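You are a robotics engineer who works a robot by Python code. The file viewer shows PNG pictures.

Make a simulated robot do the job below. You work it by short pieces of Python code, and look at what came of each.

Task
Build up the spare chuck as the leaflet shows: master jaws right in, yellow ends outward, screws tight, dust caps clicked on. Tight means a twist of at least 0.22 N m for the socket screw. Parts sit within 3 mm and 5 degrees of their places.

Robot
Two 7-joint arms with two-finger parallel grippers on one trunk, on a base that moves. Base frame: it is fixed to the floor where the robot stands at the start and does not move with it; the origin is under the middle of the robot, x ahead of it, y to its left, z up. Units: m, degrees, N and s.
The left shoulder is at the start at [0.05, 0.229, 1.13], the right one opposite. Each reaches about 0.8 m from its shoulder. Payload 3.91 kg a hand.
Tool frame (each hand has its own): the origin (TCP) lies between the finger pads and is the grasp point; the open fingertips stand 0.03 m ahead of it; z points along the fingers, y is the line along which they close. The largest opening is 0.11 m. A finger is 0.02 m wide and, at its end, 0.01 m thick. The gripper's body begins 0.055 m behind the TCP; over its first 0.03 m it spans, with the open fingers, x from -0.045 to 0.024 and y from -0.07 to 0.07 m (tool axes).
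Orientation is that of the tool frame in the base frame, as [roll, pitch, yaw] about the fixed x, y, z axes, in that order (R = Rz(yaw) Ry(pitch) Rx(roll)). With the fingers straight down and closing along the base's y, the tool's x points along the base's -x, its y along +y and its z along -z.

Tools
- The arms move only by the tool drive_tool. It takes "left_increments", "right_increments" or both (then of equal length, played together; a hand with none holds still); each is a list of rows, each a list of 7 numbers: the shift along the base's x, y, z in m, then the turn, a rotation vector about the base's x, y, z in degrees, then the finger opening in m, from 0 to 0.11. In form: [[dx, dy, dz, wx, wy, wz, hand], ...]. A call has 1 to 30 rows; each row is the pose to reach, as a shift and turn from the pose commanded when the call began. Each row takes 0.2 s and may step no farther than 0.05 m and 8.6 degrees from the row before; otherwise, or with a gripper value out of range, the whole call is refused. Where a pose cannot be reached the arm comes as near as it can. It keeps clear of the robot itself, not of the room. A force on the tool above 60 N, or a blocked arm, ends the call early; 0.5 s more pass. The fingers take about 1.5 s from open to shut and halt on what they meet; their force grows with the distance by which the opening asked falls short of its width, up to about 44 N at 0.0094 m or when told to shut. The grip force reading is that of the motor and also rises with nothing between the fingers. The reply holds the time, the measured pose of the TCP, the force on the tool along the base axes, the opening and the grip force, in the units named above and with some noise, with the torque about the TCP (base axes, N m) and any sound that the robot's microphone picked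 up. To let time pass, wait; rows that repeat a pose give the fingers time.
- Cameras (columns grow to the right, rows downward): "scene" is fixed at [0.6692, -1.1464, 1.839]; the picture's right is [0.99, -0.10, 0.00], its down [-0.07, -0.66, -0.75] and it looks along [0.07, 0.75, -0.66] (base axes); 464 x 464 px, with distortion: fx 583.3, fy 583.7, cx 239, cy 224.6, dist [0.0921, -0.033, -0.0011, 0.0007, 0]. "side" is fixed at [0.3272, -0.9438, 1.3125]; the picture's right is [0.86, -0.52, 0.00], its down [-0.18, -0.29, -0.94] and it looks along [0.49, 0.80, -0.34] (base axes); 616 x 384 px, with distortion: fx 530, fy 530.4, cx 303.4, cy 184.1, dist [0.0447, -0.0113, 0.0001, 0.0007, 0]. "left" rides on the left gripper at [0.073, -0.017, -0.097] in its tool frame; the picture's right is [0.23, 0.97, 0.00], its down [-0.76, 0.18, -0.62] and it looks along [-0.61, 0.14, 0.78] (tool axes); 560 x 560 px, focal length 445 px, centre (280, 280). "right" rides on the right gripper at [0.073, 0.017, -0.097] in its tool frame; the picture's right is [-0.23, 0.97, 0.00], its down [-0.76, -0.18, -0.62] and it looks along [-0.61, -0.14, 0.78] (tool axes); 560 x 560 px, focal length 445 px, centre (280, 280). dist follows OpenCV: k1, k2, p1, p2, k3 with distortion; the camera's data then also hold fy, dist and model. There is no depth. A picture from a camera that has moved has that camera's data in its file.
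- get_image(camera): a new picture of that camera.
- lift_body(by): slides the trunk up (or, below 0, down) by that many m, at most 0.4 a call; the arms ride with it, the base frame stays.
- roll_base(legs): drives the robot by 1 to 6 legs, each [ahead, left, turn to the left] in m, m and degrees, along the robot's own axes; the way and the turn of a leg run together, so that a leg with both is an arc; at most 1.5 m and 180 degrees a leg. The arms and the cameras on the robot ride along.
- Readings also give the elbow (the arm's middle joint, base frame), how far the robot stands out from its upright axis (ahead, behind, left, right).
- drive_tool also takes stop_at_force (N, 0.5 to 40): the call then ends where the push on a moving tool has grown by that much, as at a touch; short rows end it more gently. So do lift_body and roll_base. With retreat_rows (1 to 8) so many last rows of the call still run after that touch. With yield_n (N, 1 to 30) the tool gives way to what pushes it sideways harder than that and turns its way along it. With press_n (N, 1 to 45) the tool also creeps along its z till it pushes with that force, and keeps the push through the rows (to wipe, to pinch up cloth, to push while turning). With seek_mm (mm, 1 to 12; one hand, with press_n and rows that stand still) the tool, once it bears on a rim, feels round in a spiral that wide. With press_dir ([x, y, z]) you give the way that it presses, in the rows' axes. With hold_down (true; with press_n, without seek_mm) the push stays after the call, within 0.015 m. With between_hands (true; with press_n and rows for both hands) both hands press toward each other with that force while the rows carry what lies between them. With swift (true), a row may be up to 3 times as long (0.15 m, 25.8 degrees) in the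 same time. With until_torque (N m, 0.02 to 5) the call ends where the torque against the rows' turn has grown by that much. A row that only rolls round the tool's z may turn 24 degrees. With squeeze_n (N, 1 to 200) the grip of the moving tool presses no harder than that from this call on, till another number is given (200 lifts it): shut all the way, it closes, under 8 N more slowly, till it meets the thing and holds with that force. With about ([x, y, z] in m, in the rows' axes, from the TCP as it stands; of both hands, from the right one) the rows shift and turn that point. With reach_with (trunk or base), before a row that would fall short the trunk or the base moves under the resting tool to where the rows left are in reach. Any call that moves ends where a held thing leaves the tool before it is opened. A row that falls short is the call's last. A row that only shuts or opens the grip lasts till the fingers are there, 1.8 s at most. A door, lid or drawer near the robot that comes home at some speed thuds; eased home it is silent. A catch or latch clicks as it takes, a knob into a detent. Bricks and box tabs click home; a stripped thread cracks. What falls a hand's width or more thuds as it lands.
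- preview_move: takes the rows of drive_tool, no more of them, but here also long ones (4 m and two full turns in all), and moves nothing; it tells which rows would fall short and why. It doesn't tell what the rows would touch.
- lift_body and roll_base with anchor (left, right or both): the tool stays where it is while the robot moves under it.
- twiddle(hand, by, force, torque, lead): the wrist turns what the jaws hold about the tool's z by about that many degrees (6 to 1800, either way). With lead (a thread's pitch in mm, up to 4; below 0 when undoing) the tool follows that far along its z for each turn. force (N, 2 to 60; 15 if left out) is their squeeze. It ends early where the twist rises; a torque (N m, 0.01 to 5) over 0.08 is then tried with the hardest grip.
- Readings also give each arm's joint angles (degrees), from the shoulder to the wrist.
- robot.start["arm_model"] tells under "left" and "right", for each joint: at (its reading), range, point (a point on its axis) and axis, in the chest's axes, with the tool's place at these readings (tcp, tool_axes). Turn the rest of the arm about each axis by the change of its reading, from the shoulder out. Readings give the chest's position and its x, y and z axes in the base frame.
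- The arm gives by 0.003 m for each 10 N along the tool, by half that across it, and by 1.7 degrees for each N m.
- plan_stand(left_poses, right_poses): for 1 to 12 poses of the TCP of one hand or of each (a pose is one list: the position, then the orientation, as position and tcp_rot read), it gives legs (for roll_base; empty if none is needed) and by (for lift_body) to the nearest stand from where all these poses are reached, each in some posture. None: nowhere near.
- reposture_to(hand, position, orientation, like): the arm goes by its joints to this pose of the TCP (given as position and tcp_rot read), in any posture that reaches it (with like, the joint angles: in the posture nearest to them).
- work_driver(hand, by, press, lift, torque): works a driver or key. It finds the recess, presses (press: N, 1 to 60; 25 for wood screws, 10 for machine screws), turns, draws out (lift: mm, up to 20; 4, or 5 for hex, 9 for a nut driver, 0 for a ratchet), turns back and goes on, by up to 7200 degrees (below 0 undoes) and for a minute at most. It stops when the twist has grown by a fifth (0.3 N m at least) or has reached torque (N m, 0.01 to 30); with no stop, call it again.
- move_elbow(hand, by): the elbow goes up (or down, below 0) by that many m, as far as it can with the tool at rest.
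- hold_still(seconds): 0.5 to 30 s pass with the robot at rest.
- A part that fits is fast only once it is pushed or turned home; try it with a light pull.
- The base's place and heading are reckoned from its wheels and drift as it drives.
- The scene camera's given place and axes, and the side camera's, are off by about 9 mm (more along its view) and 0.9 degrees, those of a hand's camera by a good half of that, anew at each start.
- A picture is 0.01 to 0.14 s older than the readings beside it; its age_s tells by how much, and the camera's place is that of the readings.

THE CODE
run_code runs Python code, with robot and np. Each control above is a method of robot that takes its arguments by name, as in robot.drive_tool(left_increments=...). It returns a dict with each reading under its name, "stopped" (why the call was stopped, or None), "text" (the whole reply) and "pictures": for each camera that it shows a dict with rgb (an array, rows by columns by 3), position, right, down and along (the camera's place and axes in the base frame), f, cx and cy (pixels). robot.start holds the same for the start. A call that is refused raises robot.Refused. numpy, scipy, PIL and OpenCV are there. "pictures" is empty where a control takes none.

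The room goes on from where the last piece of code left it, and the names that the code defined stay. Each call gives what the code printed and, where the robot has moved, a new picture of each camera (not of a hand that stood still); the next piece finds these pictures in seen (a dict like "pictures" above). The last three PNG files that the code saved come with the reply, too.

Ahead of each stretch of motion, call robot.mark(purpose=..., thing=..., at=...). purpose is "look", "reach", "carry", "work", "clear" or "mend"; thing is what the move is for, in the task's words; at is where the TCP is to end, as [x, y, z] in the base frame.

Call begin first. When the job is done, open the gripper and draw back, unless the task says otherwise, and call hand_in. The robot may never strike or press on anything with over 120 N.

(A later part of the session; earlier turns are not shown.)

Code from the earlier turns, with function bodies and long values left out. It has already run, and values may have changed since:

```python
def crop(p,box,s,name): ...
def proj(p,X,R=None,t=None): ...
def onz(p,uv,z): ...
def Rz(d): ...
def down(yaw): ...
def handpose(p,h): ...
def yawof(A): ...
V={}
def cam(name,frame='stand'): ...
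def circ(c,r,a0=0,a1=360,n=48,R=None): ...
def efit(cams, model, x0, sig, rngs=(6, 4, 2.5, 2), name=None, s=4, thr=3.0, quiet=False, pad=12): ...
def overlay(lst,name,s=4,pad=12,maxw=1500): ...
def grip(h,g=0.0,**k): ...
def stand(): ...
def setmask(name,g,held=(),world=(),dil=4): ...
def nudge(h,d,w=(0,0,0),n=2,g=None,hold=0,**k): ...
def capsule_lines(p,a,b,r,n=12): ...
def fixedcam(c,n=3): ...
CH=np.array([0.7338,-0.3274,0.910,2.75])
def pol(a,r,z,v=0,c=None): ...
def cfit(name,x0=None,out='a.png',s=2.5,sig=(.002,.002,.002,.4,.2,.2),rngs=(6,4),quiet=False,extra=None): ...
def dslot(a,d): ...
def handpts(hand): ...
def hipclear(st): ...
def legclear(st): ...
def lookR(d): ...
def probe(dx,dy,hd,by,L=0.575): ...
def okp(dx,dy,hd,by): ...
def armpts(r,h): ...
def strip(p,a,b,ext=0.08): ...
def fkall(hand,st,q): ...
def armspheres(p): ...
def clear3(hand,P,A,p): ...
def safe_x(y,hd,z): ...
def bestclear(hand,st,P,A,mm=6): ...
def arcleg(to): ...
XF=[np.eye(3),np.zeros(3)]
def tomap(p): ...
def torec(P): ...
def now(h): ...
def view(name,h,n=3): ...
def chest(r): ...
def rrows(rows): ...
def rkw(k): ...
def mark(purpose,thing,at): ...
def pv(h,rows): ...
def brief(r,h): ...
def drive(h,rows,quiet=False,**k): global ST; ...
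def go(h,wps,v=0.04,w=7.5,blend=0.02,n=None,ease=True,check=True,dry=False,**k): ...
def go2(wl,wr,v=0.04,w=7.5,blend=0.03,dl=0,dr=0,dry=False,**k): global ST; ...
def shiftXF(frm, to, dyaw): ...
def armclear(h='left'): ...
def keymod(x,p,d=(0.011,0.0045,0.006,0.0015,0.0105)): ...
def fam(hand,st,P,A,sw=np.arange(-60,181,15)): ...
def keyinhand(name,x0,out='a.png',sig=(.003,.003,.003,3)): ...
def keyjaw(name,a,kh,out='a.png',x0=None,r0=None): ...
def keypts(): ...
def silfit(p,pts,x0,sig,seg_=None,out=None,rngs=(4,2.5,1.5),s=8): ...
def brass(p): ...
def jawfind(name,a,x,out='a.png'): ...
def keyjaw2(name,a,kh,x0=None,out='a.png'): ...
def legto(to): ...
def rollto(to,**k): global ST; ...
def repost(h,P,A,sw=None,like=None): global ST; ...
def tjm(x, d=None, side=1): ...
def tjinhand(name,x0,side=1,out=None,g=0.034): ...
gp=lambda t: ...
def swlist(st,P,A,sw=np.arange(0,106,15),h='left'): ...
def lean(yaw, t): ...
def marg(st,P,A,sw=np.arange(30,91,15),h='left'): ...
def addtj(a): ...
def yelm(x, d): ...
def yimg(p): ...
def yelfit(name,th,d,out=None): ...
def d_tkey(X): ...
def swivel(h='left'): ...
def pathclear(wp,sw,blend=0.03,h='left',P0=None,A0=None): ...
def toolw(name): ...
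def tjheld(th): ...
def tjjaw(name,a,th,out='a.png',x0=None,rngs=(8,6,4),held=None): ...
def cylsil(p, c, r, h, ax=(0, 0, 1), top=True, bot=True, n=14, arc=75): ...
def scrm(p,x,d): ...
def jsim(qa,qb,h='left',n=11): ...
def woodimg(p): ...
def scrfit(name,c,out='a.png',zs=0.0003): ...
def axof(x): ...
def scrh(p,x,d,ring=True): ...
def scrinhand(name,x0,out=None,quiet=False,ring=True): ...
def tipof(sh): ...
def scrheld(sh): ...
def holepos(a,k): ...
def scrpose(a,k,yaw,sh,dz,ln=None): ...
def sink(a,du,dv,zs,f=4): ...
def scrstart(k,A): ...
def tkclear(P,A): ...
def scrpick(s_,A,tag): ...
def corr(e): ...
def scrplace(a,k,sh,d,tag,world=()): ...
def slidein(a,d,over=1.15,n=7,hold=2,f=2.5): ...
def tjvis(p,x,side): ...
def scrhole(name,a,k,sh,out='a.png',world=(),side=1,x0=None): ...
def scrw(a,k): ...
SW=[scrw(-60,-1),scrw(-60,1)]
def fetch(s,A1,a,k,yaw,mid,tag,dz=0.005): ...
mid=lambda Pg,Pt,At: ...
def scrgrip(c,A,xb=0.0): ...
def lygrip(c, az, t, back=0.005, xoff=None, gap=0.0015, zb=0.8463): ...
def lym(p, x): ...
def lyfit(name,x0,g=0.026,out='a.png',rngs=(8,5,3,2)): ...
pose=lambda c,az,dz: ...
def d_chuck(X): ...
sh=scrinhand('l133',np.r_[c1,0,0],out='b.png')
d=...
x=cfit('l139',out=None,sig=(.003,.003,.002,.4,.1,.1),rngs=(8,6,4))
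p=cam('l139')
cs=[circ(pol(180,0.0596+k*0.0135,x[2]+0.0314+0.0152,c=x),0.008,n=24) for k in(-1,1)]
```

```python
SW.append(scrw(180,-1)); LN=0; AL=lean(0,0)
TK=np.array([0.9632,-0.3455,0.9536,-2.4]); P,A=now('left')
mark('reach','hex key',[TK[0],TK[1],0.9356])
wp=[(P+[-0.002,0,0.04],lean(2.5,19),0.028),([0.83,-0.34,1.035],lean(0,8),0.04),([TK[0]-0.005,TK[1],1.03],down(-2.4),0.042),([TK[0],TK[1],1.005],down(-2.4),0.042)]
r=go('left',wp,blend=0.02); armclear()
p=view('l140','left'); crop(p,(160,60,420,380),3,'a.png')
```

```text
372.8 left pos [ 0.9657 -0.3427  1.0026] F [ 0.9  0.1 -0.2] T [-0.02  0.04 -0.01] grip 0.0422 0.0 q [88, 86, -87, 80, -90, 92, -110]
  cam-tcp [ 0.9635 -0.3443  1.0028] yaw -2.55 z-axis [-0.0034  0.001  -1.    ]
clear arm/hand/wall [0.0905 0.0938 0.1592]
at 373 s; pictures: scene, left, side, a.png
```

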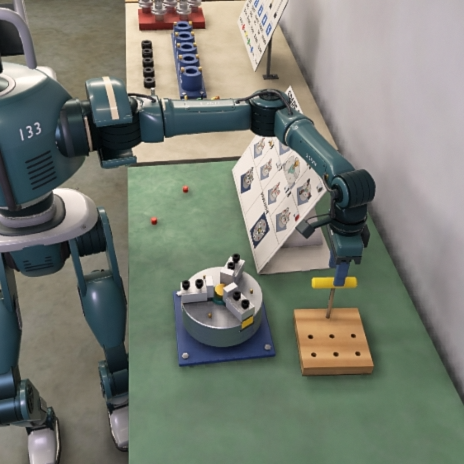

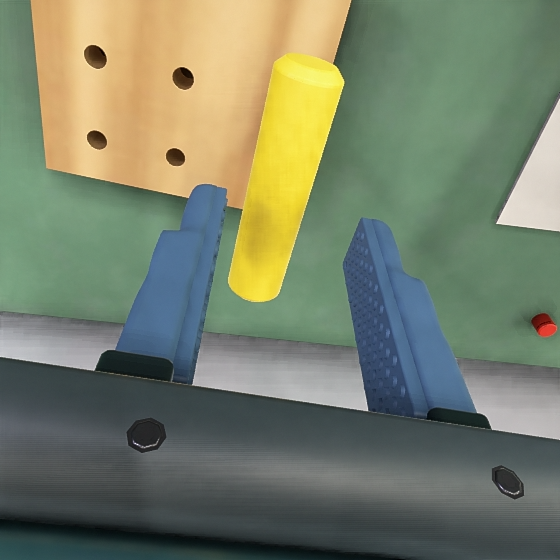

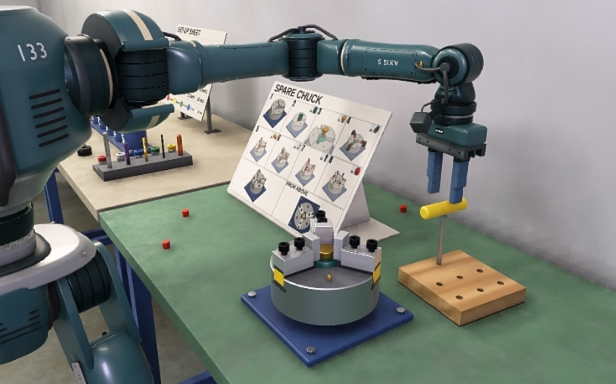

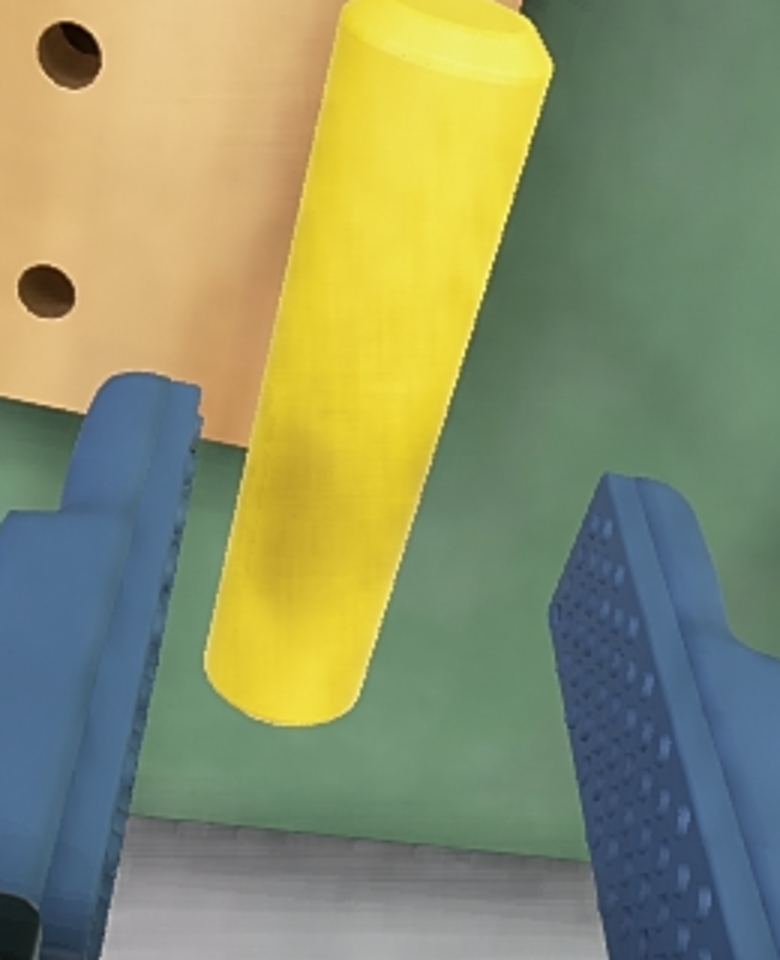

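```python
import inspect
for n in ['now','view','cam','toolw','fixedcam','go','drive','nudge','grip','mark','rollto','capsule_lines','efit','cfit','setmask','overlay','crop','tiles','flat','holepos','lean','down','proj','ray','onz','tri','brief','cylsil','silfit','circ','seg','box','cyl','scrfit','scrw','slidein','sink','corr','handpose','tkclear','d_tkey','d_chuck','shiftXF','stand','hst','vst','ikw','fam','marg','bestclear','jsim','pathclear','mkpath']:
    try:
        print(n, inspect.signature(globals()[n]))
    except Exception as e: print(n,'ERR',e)
print(now('left'))
print(TK, CH, XF)
```

```text
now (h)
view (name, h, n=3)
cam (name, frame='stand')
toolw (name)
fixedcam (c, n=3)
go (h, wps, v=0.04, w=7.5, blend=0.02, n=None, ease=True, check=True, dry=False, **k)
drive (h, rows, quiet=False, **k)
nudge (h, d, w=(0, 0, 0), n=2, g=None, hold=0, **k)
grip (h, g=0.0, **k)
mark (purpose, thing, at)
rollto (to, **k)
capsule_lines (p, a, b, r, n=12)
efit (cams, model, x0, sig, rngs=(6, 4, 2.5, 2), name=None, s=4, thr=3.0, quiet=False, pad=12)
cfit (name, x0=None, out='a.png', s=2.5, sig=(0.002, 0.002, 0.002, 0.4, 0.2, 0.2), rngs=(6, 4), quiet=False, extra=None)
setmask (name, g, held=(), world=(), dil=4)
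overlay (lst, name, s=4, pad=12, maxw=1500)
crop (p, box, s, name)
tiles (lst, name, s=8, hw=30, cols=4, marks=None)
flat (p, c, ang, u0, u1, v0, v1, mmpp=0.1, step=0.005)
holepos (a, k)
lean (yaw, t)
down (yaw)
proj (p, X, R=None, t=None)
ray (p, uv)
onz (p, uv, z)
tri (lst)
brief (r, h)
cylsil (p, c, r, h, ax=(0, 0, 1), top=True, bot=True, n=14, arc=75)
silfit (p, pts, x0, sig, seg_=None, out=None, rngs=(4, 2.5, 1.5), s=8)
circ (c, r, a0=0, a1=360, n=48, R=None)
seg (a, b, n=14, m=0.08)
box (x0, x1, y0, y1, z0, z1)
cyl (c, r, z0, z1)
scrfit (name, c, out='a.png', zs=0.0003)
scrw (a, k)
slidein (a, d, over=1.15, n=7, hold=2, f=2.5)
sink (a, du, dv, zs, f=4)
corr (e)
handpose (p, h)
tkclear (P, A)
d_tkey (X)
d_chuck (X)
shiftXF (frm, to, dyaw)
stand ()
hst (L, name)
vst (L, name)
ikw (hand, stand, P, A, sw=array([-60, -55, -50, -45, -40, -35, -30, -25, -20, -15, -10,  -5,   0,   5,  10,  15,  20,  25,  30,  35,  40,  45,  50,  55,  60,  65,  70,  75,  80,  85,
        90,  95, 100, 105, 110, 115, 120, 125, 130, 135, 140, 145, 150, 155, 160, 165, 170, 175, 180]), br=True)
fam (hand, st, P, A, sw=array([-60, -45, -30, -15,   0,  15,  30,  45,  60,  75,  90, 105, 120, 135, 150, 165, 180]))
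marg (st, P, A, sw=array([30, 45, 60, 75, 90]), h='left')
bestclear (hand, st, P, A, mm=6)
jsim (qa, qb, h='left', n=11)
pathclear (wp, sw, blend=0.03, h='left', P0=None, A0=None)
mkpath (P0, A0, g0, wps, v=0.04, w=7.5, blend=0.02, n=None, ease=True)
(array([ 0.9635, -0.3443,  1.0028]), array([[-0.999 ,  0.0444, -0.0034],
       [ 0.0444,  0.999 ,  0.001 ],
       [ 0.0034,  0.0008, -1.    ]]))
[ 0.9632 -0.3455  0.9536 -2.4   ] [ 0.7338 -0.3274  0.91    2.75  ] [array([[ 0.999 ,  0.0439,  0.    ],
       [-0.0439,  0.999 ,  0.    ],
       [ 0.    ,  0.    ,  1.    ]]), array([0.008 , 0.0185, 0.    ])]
at 373 s; pictures: none, as the robot has not moved
```

```python
from PIL import Image
p=cam('l140')
print(p.keys())
Image.fromarray(p['rgb']).resize((1120,1120),Image.BICUBIC).save('a.png')
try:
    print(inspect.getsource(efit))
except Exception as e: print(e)
import dis
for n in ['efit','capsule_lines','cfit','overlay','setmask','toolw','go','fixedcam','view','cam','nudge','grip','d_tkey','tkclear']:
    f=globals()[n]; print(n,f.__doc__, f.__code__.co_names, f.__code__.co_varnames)
```

```text
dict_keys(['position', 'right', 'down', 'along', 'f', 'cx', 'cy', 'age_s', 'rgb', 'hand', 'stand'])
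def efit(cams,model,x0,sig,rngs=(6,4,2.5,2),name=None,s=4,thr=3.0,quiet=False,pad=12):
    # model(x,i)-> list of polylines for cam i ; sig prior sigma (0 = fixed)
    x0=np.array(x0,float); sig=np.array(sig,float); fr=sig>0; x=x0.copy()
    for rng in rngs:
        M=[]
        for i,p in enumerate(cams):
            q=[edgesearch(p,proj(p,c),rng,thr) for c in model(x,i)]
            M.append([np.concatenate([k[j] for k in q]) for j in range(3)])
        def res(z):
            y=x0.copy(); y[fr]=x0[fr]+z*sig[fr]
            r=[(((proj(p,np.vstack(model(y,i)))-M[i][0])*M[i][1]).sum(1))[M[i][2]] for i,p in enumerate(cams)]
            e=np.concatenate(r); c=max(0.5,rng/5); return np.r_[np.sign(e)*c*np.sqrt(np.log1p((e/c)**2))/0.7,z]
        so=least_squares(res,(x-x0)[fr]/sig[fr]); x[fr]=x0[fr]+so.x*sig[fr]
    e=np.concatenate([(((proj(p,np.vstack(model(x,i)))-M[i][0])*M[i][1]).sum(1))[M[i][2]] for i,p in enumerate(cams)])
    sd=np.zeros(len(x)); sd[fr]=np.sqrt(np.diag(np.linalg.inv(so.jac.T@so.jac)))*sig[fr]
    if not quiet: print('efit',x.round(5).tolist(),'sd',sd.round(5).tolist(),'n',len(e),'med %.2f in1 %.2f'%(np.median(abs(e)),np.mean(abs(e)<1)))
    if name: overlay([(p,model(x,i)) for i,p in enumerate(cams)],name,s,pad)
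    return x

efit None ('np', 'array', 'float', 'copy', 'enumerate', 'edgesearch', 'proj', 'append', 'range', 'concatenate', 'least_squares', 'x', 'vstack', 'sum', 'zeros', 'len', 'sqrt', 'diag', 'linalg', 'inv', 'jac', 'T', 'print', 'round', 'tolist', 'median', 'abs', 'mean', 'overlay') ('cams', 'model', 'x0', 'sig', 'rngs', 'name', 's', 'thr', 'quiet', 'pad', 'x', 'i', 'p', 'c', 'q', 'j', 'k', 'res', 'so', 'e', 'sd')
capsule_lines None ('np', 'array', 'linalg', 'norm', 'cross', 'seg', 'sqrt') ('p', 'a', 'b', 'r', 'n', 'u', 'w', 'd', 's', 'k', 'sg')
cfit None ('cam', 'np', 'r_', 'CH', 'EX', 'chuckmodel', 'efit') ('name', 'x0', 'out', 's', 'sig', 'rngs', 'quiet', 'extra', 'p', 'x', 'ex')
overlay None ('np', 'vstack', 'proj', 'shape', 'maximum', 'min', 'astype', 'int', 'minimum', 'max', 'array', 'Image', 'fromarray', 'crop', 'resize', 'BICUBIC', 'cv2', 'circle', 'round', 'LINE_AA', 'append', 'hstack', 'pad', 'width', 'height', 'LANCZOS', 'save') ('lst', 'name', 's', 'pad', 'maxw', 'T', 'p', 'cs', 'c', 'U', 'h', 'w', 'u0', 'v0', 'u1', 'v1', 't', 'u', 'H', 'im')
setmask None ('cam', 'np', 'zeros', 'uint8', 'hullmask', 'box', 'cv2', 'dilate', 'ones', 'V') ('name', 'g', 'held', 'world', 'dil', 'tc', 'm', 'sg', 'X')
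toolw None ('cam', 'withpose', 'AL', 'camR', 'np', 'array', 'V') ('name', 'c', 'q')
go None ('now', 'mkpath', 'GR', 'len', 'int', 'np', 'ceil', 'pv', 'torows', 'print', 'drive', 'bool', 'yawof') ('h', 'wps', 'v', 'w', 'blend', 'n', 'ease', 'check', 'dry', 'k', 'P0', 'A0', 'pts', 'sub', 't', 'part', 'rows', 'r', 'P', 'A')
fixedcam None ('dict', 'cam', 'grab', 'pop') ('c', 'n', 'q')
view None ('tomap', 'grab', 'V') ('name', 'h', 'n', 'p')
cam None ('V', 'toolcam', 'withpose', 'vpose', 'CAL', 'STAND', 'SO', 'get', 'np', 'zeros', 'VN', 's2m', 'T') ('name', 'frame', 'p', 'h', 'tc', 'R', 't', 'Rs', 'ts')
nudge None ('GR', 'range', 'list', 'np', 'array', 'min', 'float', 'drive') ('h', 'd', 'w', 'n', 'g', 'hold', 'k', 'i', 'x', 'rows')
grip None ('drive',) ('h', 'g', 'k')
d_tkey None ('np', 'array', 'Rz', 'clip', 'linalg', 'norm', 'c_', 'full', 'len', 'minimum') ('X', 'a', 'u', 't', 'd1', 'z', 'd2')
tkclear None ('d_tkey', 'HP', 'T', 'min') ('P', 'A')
at 373 s; pictures: a.png
```

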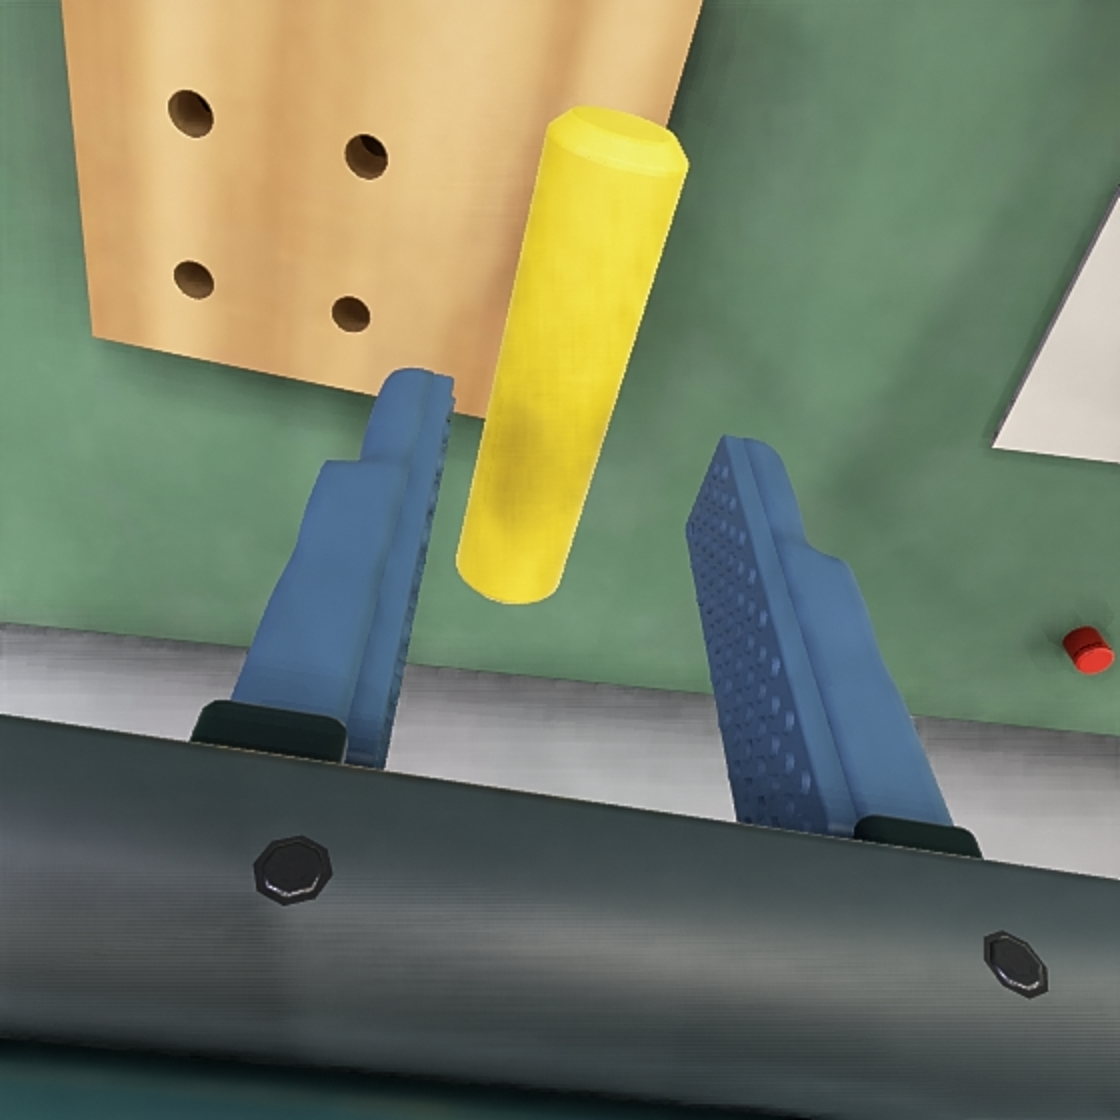

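```python
def tkm(p,x):
    # x: centre(3), yaw, half length (to chamfer start), r, chamfer length, end radius
    c=np.array(x[:3]); R=Rz(x[3]); u=R[:,0]; hl,r,cl,re=x[4:8]
    L=capsule_lines(p,c-hl*u,c+hl*u,r,16)
    w=np.array(p['position'])-c; w-=u*(w@u); w/=np.linalg.norm(w); s=np.cross(u,w)
    f=lambda a,rr,t: c+t*u+rr*(np.cos(np.radians(a))[:,None]*w+np.sin(np.radians(a))[:,None]*s)
    L.append(f(np.linspace(-70,70,12),r,hl))       # far end outline
    L.append(f(np.linspace(120,240,10),re,-hl-cl)) # near end, lower outline
    return L
p=cam('l140'); y=yimg(p)
x0=[0.9632,-0.3455,0.9536,-2.4,0.042,0.011,0.003,0.008]
overlay([(p,tkm(p,x0))],'b.png',s=3)
x=efit([y],lambda x,i:tkm(p,x),x0,[.003,.002,.001,2,.002,.0005,0.001,0.001],rngs=(8,5,3,2),name='a.png',s=3)
print(p['position'])
```

```text
efit [0.96237, -0.34826, 0.95359, -2.7187, 0.0423, 0.01122, 0.00307, 0.00818] sd [0.0007, 0.0001, 0.00096, 0.1151, 0.00057, 9e-05, 0.00096, 0.00086] n 54 med 0.15 in1 1.00
[ 0.8873 -0.3611  1.0979]
at 373 s; pictures: b.png, a.png
```

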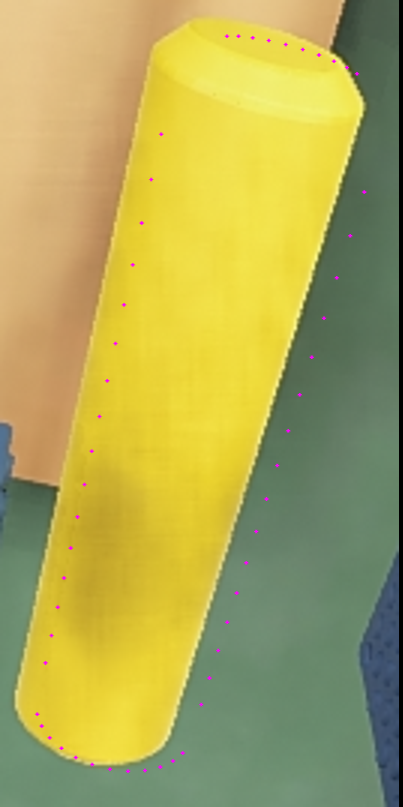

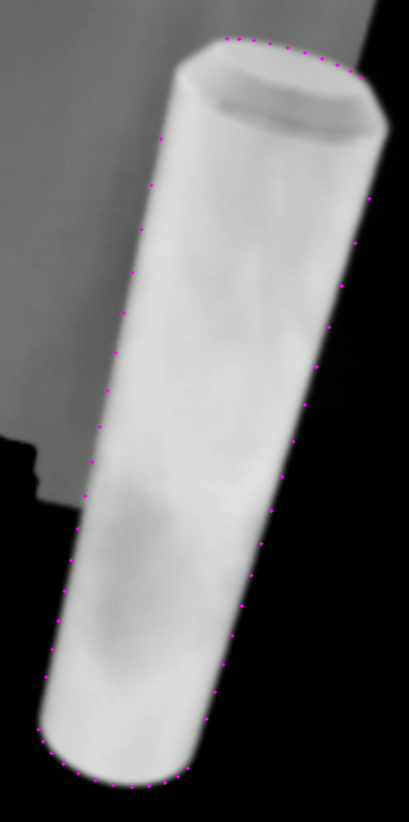

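```python
L=[]
for n in V:
    try:
        p=cam(n)
    except Exception as e: continue
    X=np.array([TK[:3],[TK[0],TK[1],0.85]])
    if ((X-p['position'])@p['along']<0.03).any(): continue
    uv=proj(p,X); H,W=p['rgb'].shape[:2]
    if (uv[0]>10).all() and uv[0,0]<W-10 and uv[0,1]<H-10:
        u,v=uv[0].astype(int); c=p['rgb'][v-2:v+3,u-2:u+3].reshape(-1,3).mean(0)
        if c[0]-c[2]>100 and c[1]>0.8*c[0]: L.append(n); print(n,np.round(p['position'],3),uv.round(0).tolist(),round(float(np.linalg.norm(X[0]-p['position'])),3))
```

```text
r1 [ 0.663 -0.339  1.226] [[353.0, 351.0], [339.0, 279.0]] 0.405
scene [ 0.668 -1.142  1.831] [[335.0, 282.0], [328.0, 315.0]] 1.222
side [ 0.33  -0.939  1.314] [[444.0, 207.0], [439.0, 261.0]] 0.94
r3 [ 0.881 -0.237  1.079] [[41.0, 296.0], [118.0, 174.0]] 0.186
l60 [ 0.724 -0.406  1.134] [[49.0, 354.0], [103.0, 254.0]] 0.305
l104h [ 0.847 -0.48   1.117] [[128.0, 322.0], [170.0, 217.0]] 0.242
l140 [ 0.887 -0.361  1.098] [[285.0, 199.0], [284.0, 107.0]] 0.164
at 373 s; pictures: none, as the robot has not moved
```

```python
def tkm2(p,x,shaft=True):
    c=np.array(x[:3]); R=Rz(x[3]); u=R[:,0]; hl,r=x[4:6]
    L=capsule_lines(p,c-hl*u,c+hl*u,r,12)
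    if shaft: L+=capsule_lines(p,c-[0,0,0.02],c-[0,0,0.107],0.0044,12)
    return L
xk=x.copy()
sd_=fixedcam('side',6); sc_=fixedcam('scene',6)
overlay([(cam(n),tkm2(cam(n),xk)) for n in ['r1','r3','l60','l104h']],'a.png',s=3,pad=30,maxw=2000)
overlay([(q,tkm2(q,xk)) for q in [sd_,sc_]],'b.png',s=8,pad=20,maxw=2000)
```

```text
at 373 s; pictures: a.png, b.png
```

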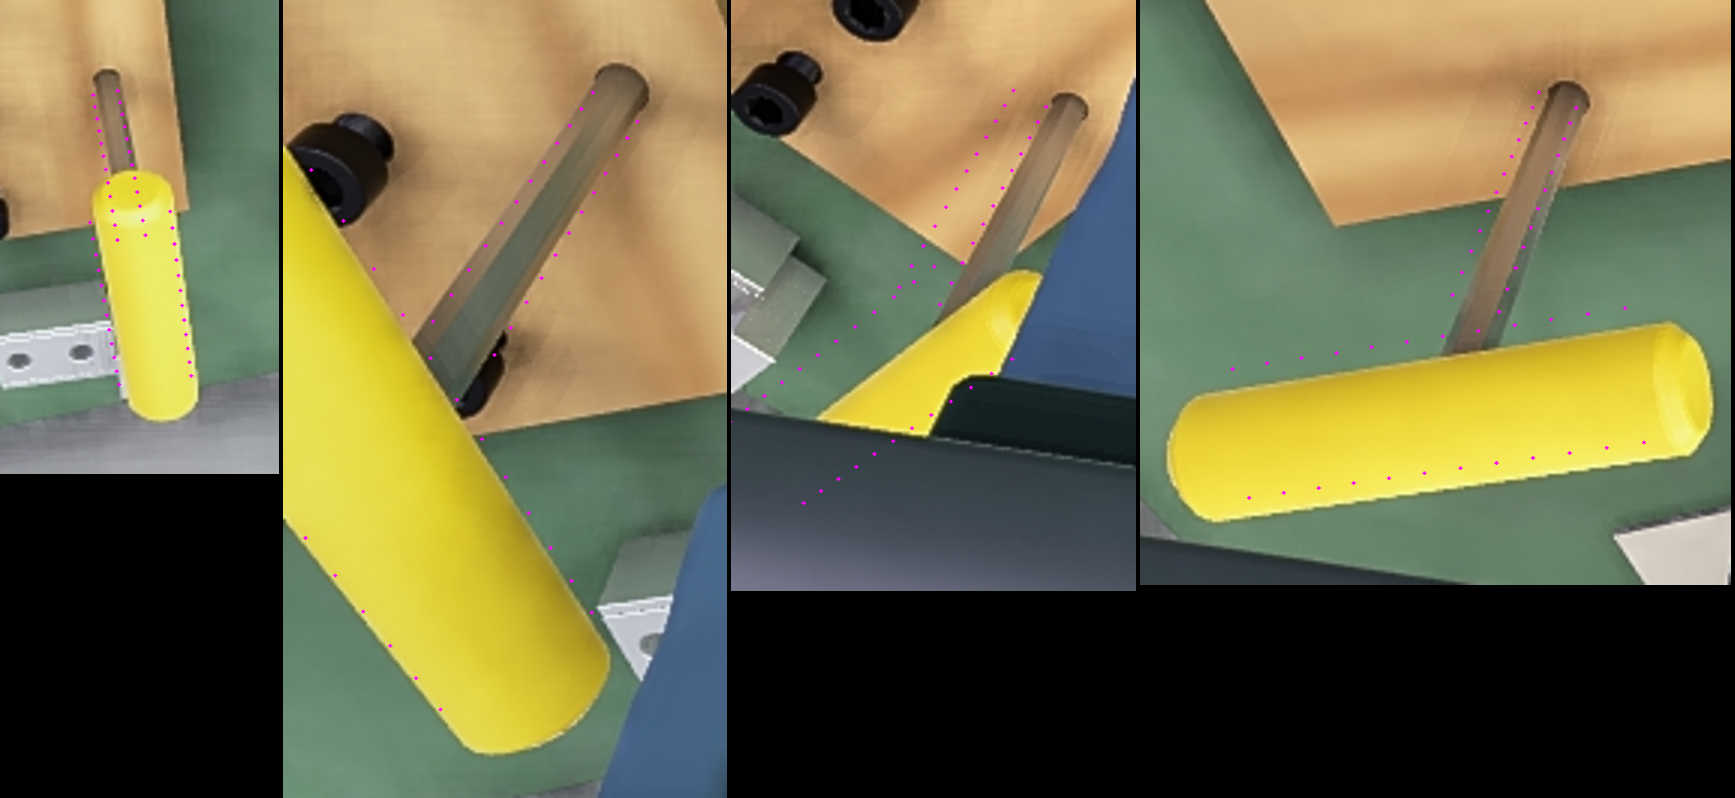

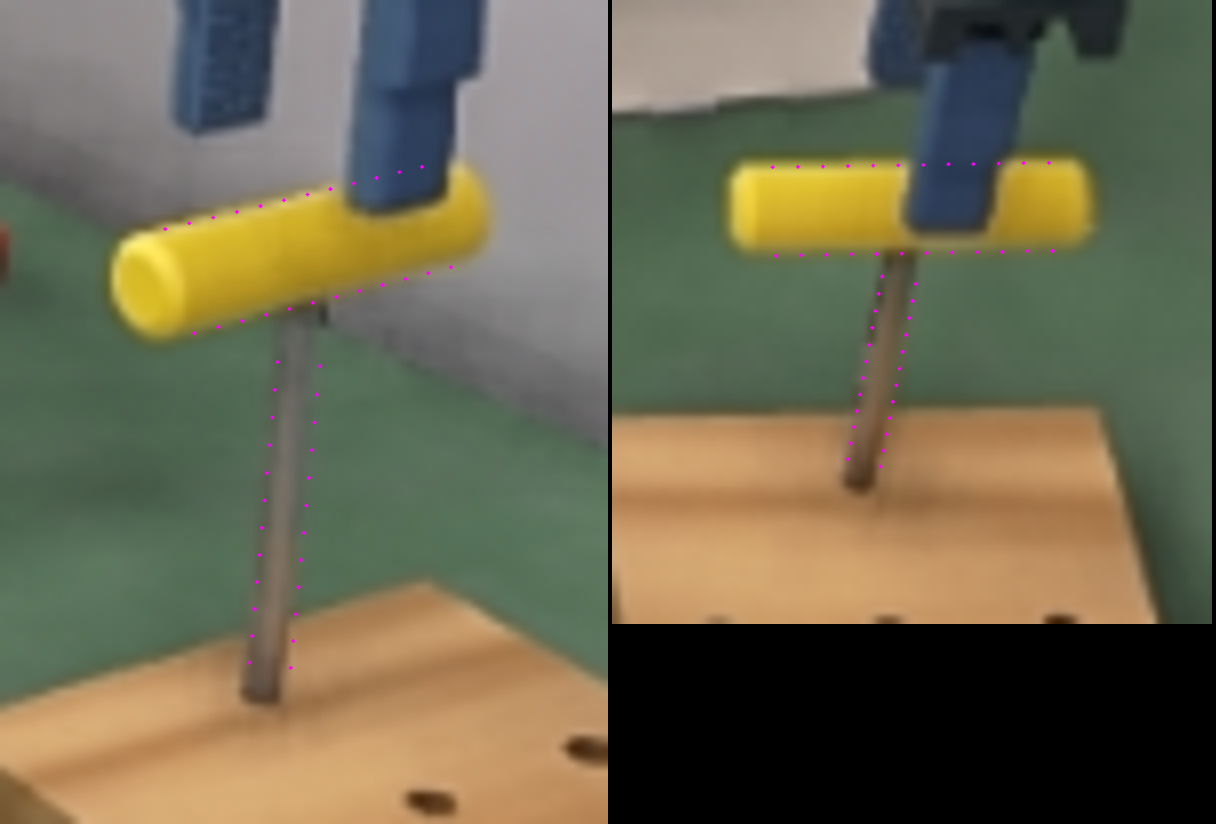

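```python
names=['r3','l104h']; cs=[cam(n) for n in names]
def endarc(p,c,u,r,t,a0,a1,n=10):
    w=np.array(p['position'])-c; w-=u*(w@u); w/=np.linalg.norm(w); s=np.cross(u,w); a=np.radians(np.linspace(a0,a1,n))
    return c+t*u+r*(np.cos(a)[:,None]*w+np.sin(a)[:,None]*s)
def jm(x,i):
    p=cs[i]; h=np.r_[x[2*i:2*i+2],0.8463]; c=np.r_[h[:2]+x[4:6],x[6]]; R=Rz(x[7]); u=R[:,0]; hl,r,rs,rh,cl,re=x[8:14]
    ax=(c-h)/np.linalg.norm(c-h)
    if i==0:
        L=capsule_lines(p,c-0.005*u,c+hl*u,r,12); L.append(endarc(p,c,u,r,hl,-60,60))
        L+=capsule_lines(p,h+0.002*ax,h+0.06*ax,rs,10)
    else:
        L=capsule_lines(p,c-hl*u,c+hl*u,r,14); L.append(endarc(p,c,u,r,hl,-60,60)); L.append(endarc(p,c,u,re,-hl-cl,130,230))
        L+=capsule_lines(p,h+0.002*ax,h+0.08*ax,rs,10)
    w=h-np.array(p['position']); az=np.degrees(np.arctan2(w[1],w[0]))
    L.append(circ(h,rh,az-75,az+75,10))
    return L
h0=onz(cs[0],proj(cs[0],[[xk[0],xk[1],0.8463]])[0]+[1,-1],0.8463); h1=onz(cs[1],proj(cs[1],[[xk[0],xk[1],0.8463]])[0]+[3,4],0.8463)
x0=np.r_[h0[:2],h1[:2],0,0,0.9536,-2.5,0.042,0.011,0.0044,0.0049,0.003,0.008]
xj=efit(cs,jm,x0,[.002]*4+[.002,.002,.002,1,.001,.0004,.0003,.0004,.0005,.0005],rngs=(8,5,3,2),name='a.png',s=3)
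```

```text
efit [0.96197, -0.34875, 0.96355, -0.34352, 8e-05, -0.00039, 0.95361, -2.48199, 0.04265, 0.01117, 0.00439, 0.00503, 0.003, 0.008] sd [0.00039, 0.00056, 0.00036, 0.00042, 0.0004, 0.00022, 0.00052, 0.19747, 0.00033, 6e-05, 6e-05, 0.0003, 0.0005, 0.0005] n 120 med 0.15 in1 0.97
at 373 s; pictures: a.png
```

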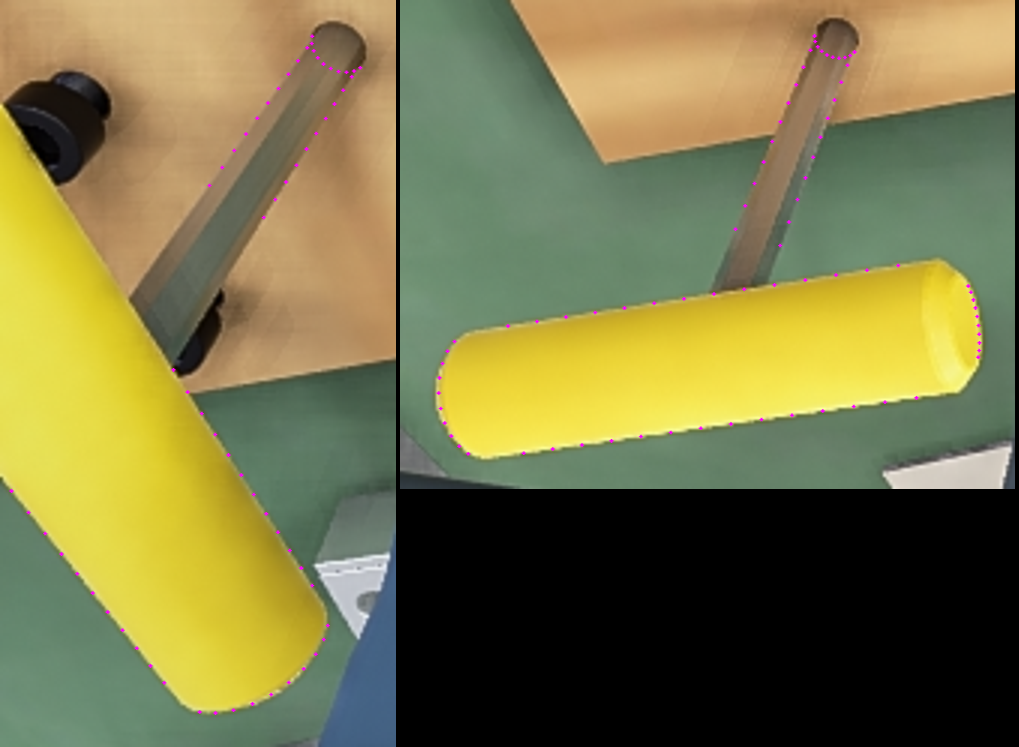

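```python
TK=np.array([0.9624,-0.3483,0.9536,-2.65]); TKD=[0.0423,0.0112,0.003,0.0082]
Pg=np.r_[TK[:2],0.9336]
mark('reach','T-handle hex key',Pg)
r=go('left',[(np.r_[TK[:2],0.975],down(TK[3]),0.038),(Pg,down(TK[3]),0.032)],v=0.03,blend=0.01)
view('l141','left'); p=cam('l141')
setmask('l141',0.032); 
overlay([(p,tkm(p,np.r_[TK,TKD]))],'a.png',s=2,pad=60)
```

```text
374.0 left pos [ 0.9638 -0.348   0.9359] F [-0.2  0.6  0.1] T [-0.01 -0.01  0.01] grip 0.0319 0.0 q [80, 84, -91, 78, -88, 80, -111]
  cam-tcp [ 0.9633 -0.3482  0.9346] yaw -2.41 z-axis [-0.0051 -0.0036 -1.    ]
at 374 s; pictures: scene, left, side, a.png
```

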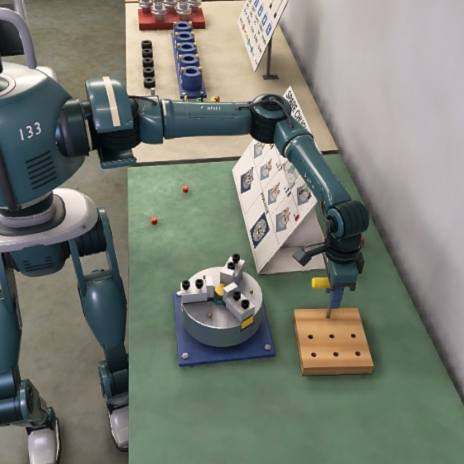

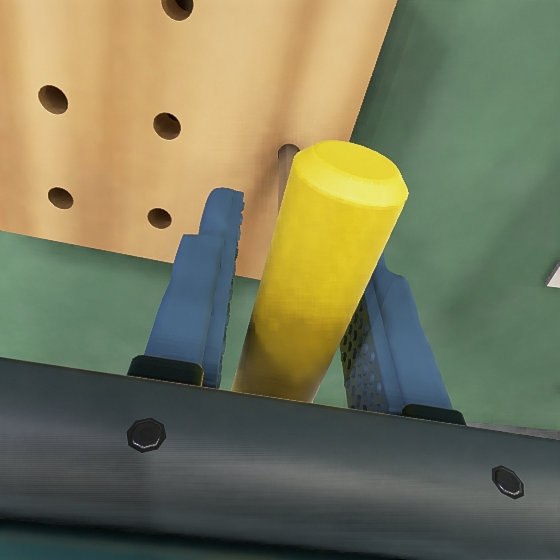

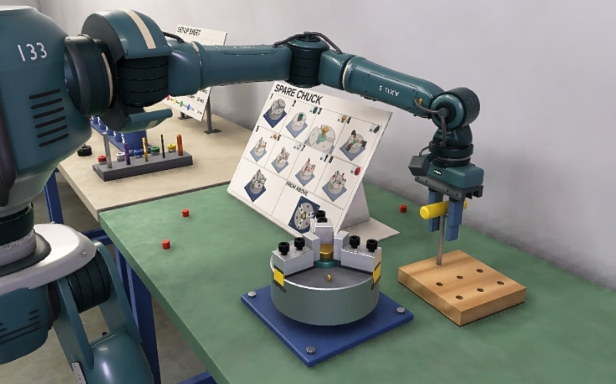

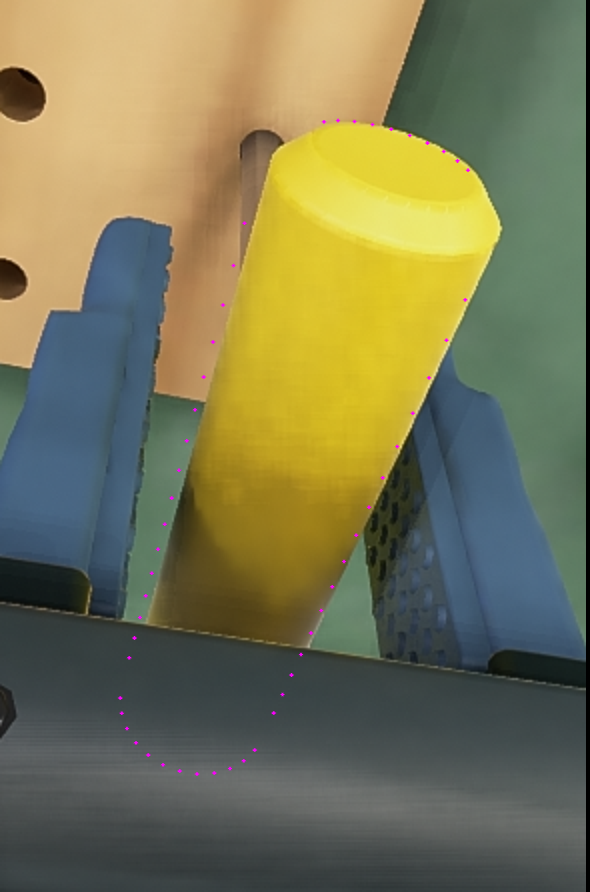

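```python
def tknear(p,c,R,d=None):
    hl,r,cl,re=TKD if d is None else d; u=R[:,0]
    L=capsule_lines(p,c-hl*u,c+0.012*u,r,14); L.append(endarc(p,c,u,re,-hl-cl,110,250,12)); return L
c0,c1=cam('l140'),cam('l141')
def m2(x,i):
    if i==0: return tkm(c0,np.r_[x[:8]])
    return tknear(c1,x[:3]+np.r_[x[8:10],0],Rz(x[3]),x[4:8])
xx=efit([yimg(c0),yimg(c1)],m2,np.r_[TK,TKD,0,0],[.002,.002,.002,1,.001,.0003,.0003,.0003,.0005,.0005],rngs=(8,4,2),name='a.png',s=2.5)
P,A=handpose(V['l141'],'left'); print('in tool',A.T@(xx[:3]+np.r_[xx[8:10],0]-P)*1000, yawof(A))
```

```text
efit [0.96301, -0.34813, 0.95232, -2.66141, 0.04276, 0.01127, 0.00301, 0.00812, 0.00022, 0.0009] sd [0.00038, 8e-05, 0.0007, 0.09227, 0.00026, 9e-05, 0.0003, 0.00023, 0.00014, 0.00013] n 94 med 0.17 in1 0.98
in tool [  0.2331   0.8579 -17.7417] -2.4143547651982415
at 374 s; pictures: a.png
```

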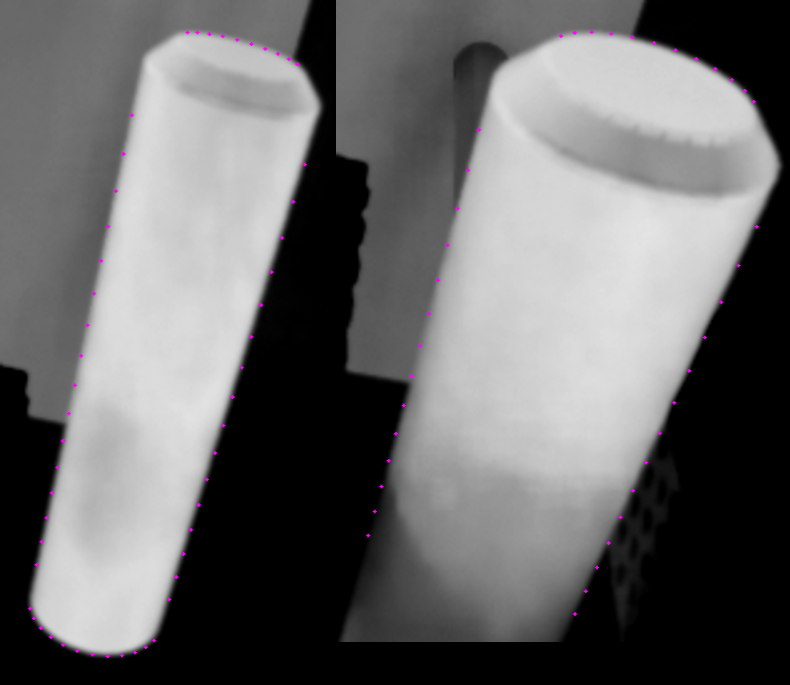

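```python
r=grip('left',0.0,squeeze_n=200)
view('l142','left'); 
Image.fromarray(V['l142']['rgb']).resize((1120,1120),Image.BICUBIC).save('a.png')
```

```text
374.8 left pos [ 0.9634 -0.3482  0.936 ] F [-0.1  0.4  0.4] T [-0.04  0.    0.02] grip 0.021 43.8 q [80, 84, -91, 78, -89, 80, -110]
at 375 s; pictures: scene, left, side, a.png
```

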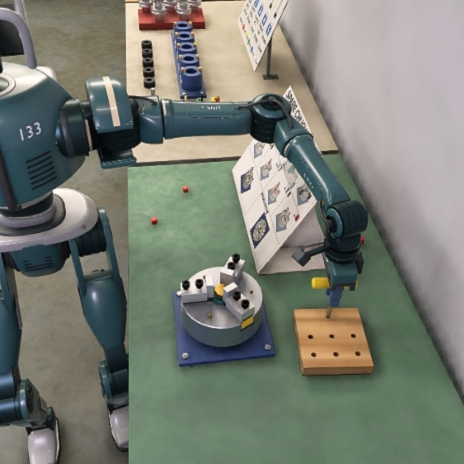

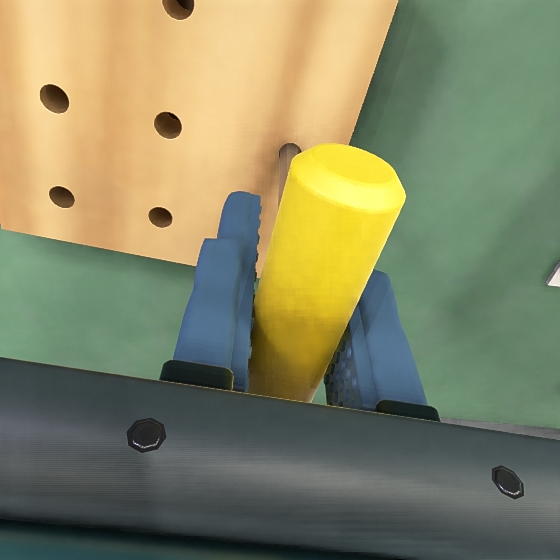

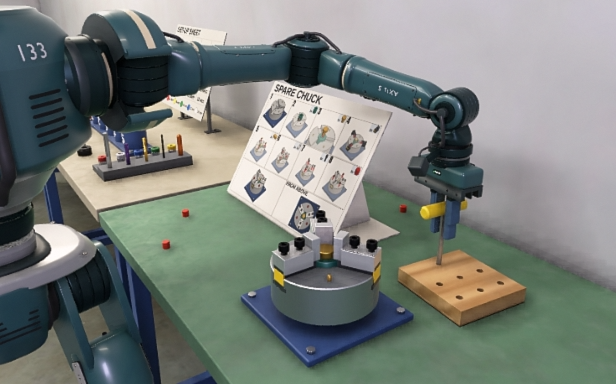

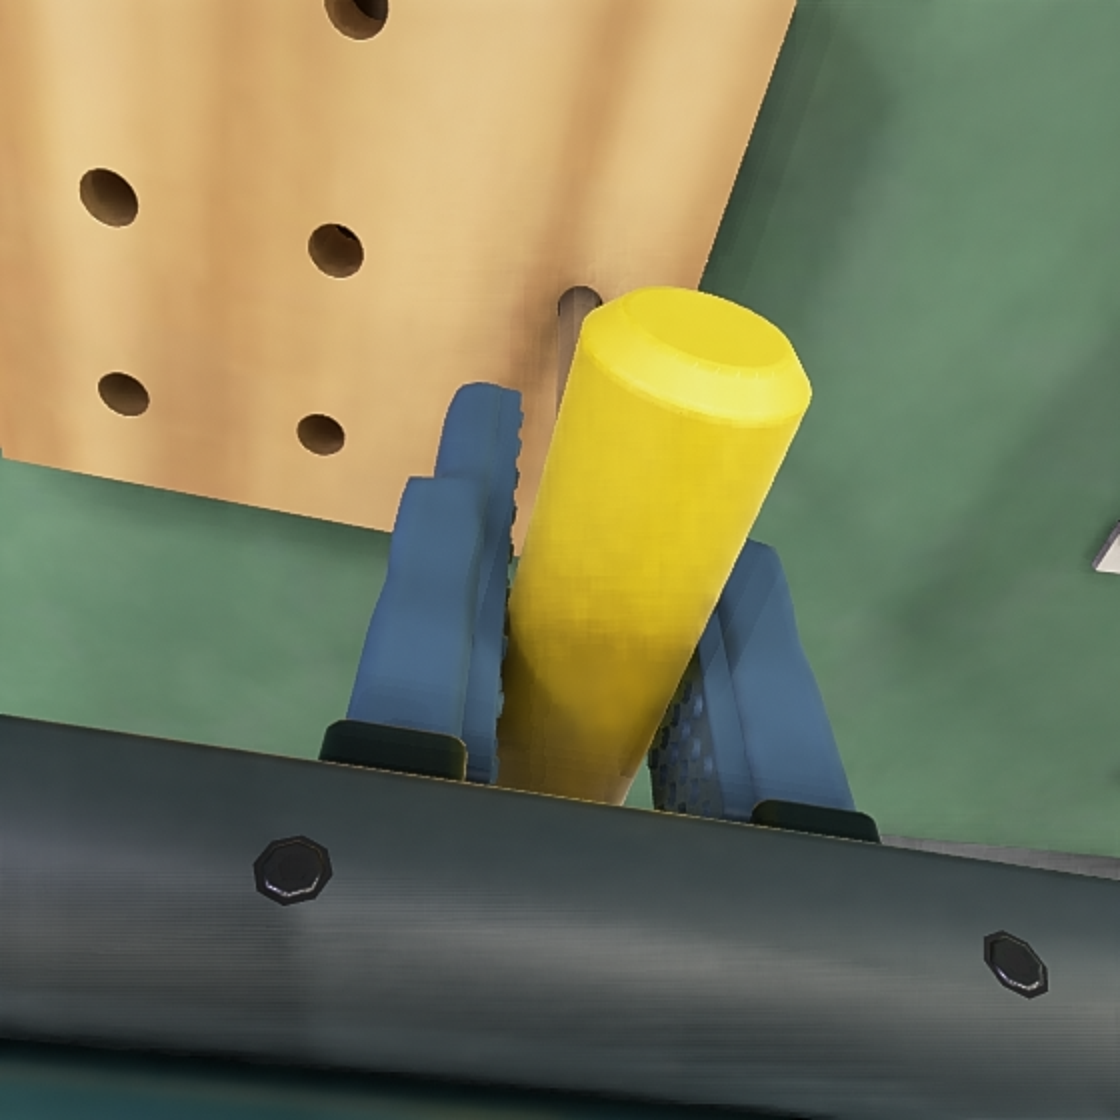

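```python
am=robot.start['arm_model']['left']
print(am.keys() if isinstance(am,dict) else type(am))
try:
    for j in am['joints']: print(j['range'])
except Exception as e: print(am)
st=stand(); print(st, swivel())
for a in (60,-60,180):
    for k in (-1,1):
        P=np.r_[holepos(a,k)[:2],1.075]; print(a,k,P.round(4))
        for yw in (-2.5,-60,-110): fam('left',st,P,down(yw))
```

```text
dict_keys(['at', 'range', 'point', 'axis', 'slides', 'tcp', 'tool_axes'])
{'at': [104.94, 44.23, -75.25, 111.61, -69.92, 108.76, -107.84], 'range': [[-66.0, 170.0], [-23.0, 147.0], [-147.0, 147.0], [2.0, 144.0], [-164.0, 164.0], [-115.0, 115.0], [-172.0, 172.0]], 'point': [[0.05, 0.1646, 0.0], [0.05, 0.229, 0.0], [0.1144, 0.2939, 0.0172], [0.2764, 0.4314, 0.0657], [0.3214, 0.3527, 0.1031], [0.3805, 0.1689, 0.1689], [0.3806, 0.1689, 0.1139]], 'axis': [[0.0, -1.0, 0.0], [-0.2578, 0.0, 0.9662], [-0.6924, -0.6975, -0.1847], [0.4209, -0.1824, -0.8886], [-0.2899, 0.9011, -0.3223], [0.9518, 0.3067, 0.0015], [-0.0016, 0.0003, 1.0]], 'slides': [False, False, False, False, False, False, False], 'tcp': [0.3808, 0.1688, -0.0211], 'tool_axes': [[-1.0, -0.0005, -0.0016], [-0.0005, 1.0, -0.0003], [0.0016, -0.0003, -1.0]]}
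(np.float64(0.30971272033836733), np.float64(-0.08177778107206869), np.float64(-78.2444745863644), np.float64(1.1852999999999998)) 82
60 -1 [ 0.7551 -0.286   1.075 ]
     br 0 sw -15 [-15, 105] [162, -4, 139, 128, 22, 42, -159] m 8 E [ 0.56 -0.19  1.48]
     br 1 sw 60 [45, 105] [16, 125, -19, 128, -62, 71, -82] m 16 E [ 0.79 -0.    1.36]
     br 0 sw -30 [-45, 105] [152, -13, 131, 128, 40, 49, 127] m 10 E [ 0.52 -0.25  1.45]
     br 1 sw 60 [45, 105] [16, 125, -19, 128, -62, 71, -139] m 16 E [ 0.79 -0.    1.36]
     br 0 sw -30 [-45, 0] [152, -13, 131, 128, 40, 49, 77] m 10 E [ 0.52 -0.25  1.45]
     br 1 sw 45 [45, 60] [10, 137, -21, 128, -53, 59, 162] m 10 E [ 0.75 -0.02  1.41]
60 1 [ 0.7675 -0.262   1.075 ]
     br 0 sw -15 [-45, 105] [162, -3, 134, 130, 22, 42, -165] m 7 E [ 0.57 -0.19  1.48]
     br 1 sw 60 [45, 105] [24, 127, -28, 130, -62, 70, -87] m 14 E [0.78 0.02 1.36]
     br 0 sw -30 [-45, 105] [152, -11, 126, 130, 40, 49, 121] m 12 E [ 0.53 -0.24  1.45]
     br 1 sw 60 [45, 105] [24, 127, -28, 130, -62, 70, -144] m 14 E [0.78 0.02 1.36]
     br 0 sw -30 [-45, -15] [152, -11, 126, 130, 40, 49, 71] m 12 E [ 0.53 -0.24  1.45]
     br 1 sw 45 [45, 75] [15, 139, -28, 130, -53, 59, 158] m 8 E [0.74 0.   1.41]
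-60 -1 [ 0.7592 -0.3669  1.075 ]
     br 0 sw 90 [-30, 105] [132, 79, -121, 114, -79, 97, -71] m 18 E [ 0.85 -0.08  1.23]
     br 1 sw 75 [45, 90] [-18, 110, 21, 114, -71, 84, -74] m 30 E [ 0.84 -0.08  1.29]
     br 0 sw 90 [-45, 105] [132, 79, -121, 114, -79, 97, -128] m 18 E [ 0.85 -0.08  1.23]
     br 1 sw 75 [45, 90] [-18, 110, 21, 114, -71, 84, -131] m 30 E [ 0.84 -0.08  1.29]
     br 0 sw -30 [-45, -30] [147, -12, 139, 114, 38, 53, 90] m 8 E [ 0.53 -0.27  1.43]
     br 1 sw 45 [45, 45] [-10, 135, -2, 114, -52, 62, 166] m 6 E [ 0.77 -0.1   1.4 ]
-60 1 [ 0.7738 -0.3896  1.075 ]
     br 0 sw 90 [-45, 105] [122, 77, -112, 108, -80, 97, -74] m 18 E [ 0.85 -0.1   1.23]
     br 1 sw 75 [30, 90] [-27, 111, 30, 108, -72, 85, -77] m 30 E [ 0.84 -0.1   1.29]
     br 0 sw 90 [-45, 105] [122, 77, -112, 108, -80, 97, -131] m 18 E [ 0.85 -0.1   1.23]
     br 1 sw 75 [30, 90] [-27, 111, 30, 108, -72, 85, -134] m 30 E [ 0.84 -0.1   1.29]
     br 0 sw -30 [-45, -30] [144, -10, 139, 108, 37, 55, 93] m 8 E [ 0.54 -0.28  1.43]
     br 1 sw 45 [30, 60] [-16, 135, 1, 108, -51, 63, 164] m 8 E [ 0.78 -0.12  1.39]
180 -1 [ 0.6881 -0.3296  1.075 ]
     br 0 sw 90 [-30, 105] [134, 80, -119, 130, -76, 96, -55] m 14 E [ 0.85 -0.08  1.23]
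     br 1 sw 60 [45, 90] [-5, 124, 8, 130, -62, 70, -65] m 14 E [ 0.8  -0.07  1.36]
     br 0 sw 90 [-30, 105] [134, 80, -119, 130, -76, 96, -113] m 14 E [ 0.85 -0.08  1.23]
     br 1 sw 60 [45, 90] [-5, 124, 8, 130, -62, 70, -123] m 14 E [ 0.8  -0.07  1.36]
     br 0 sw 90 [-30, 105] [134, 80, -119, 130, -76, 96, -163] m 9 E [ 0.85 -0.08  1.23]
     br 1 sw 90 [75, 90] [-46, 100, 61, 130, -76, 96, -163] m 9 E [ 0.85 -0.08  1.23]
180 1 [ 0.6611 -0.3309  1.075 ]
     br 0 sw 90 [90, 105] [122, 77, -107, 132, -75, 96, -49] m 12 E [ 0.85 -0.1   1.23]
     br 1 sw 60 [45, 90] [-10, 124, 15, 132, -62, 70, -59] m 12 E [ 0.8  -0.08  1.36]
     br 0 sw 90 [90, 105] [122, 77, -107, 132, -75, 96, -107] m 12 E [ 0.85 -0.1   1.23]
     br 1 sw 60 [45, 90] [-10, 124, 15, 132, -62, 70, -117] m 12 E [ 0.8  -0.08  1.36]
     br 0 sw 90 [90, 105] [122, 77, -107, 132, -75, 96, -157] m 12 E [ 0.85 -0.1   1.23]
     br 1 sw 75 [60, 90] [-22, 112, 32, 132, -69, 83, -161] m 11 E [ 0.83 -0.09  1.3 ]
at 375 s; pictures: none, as the robot has not moved
```

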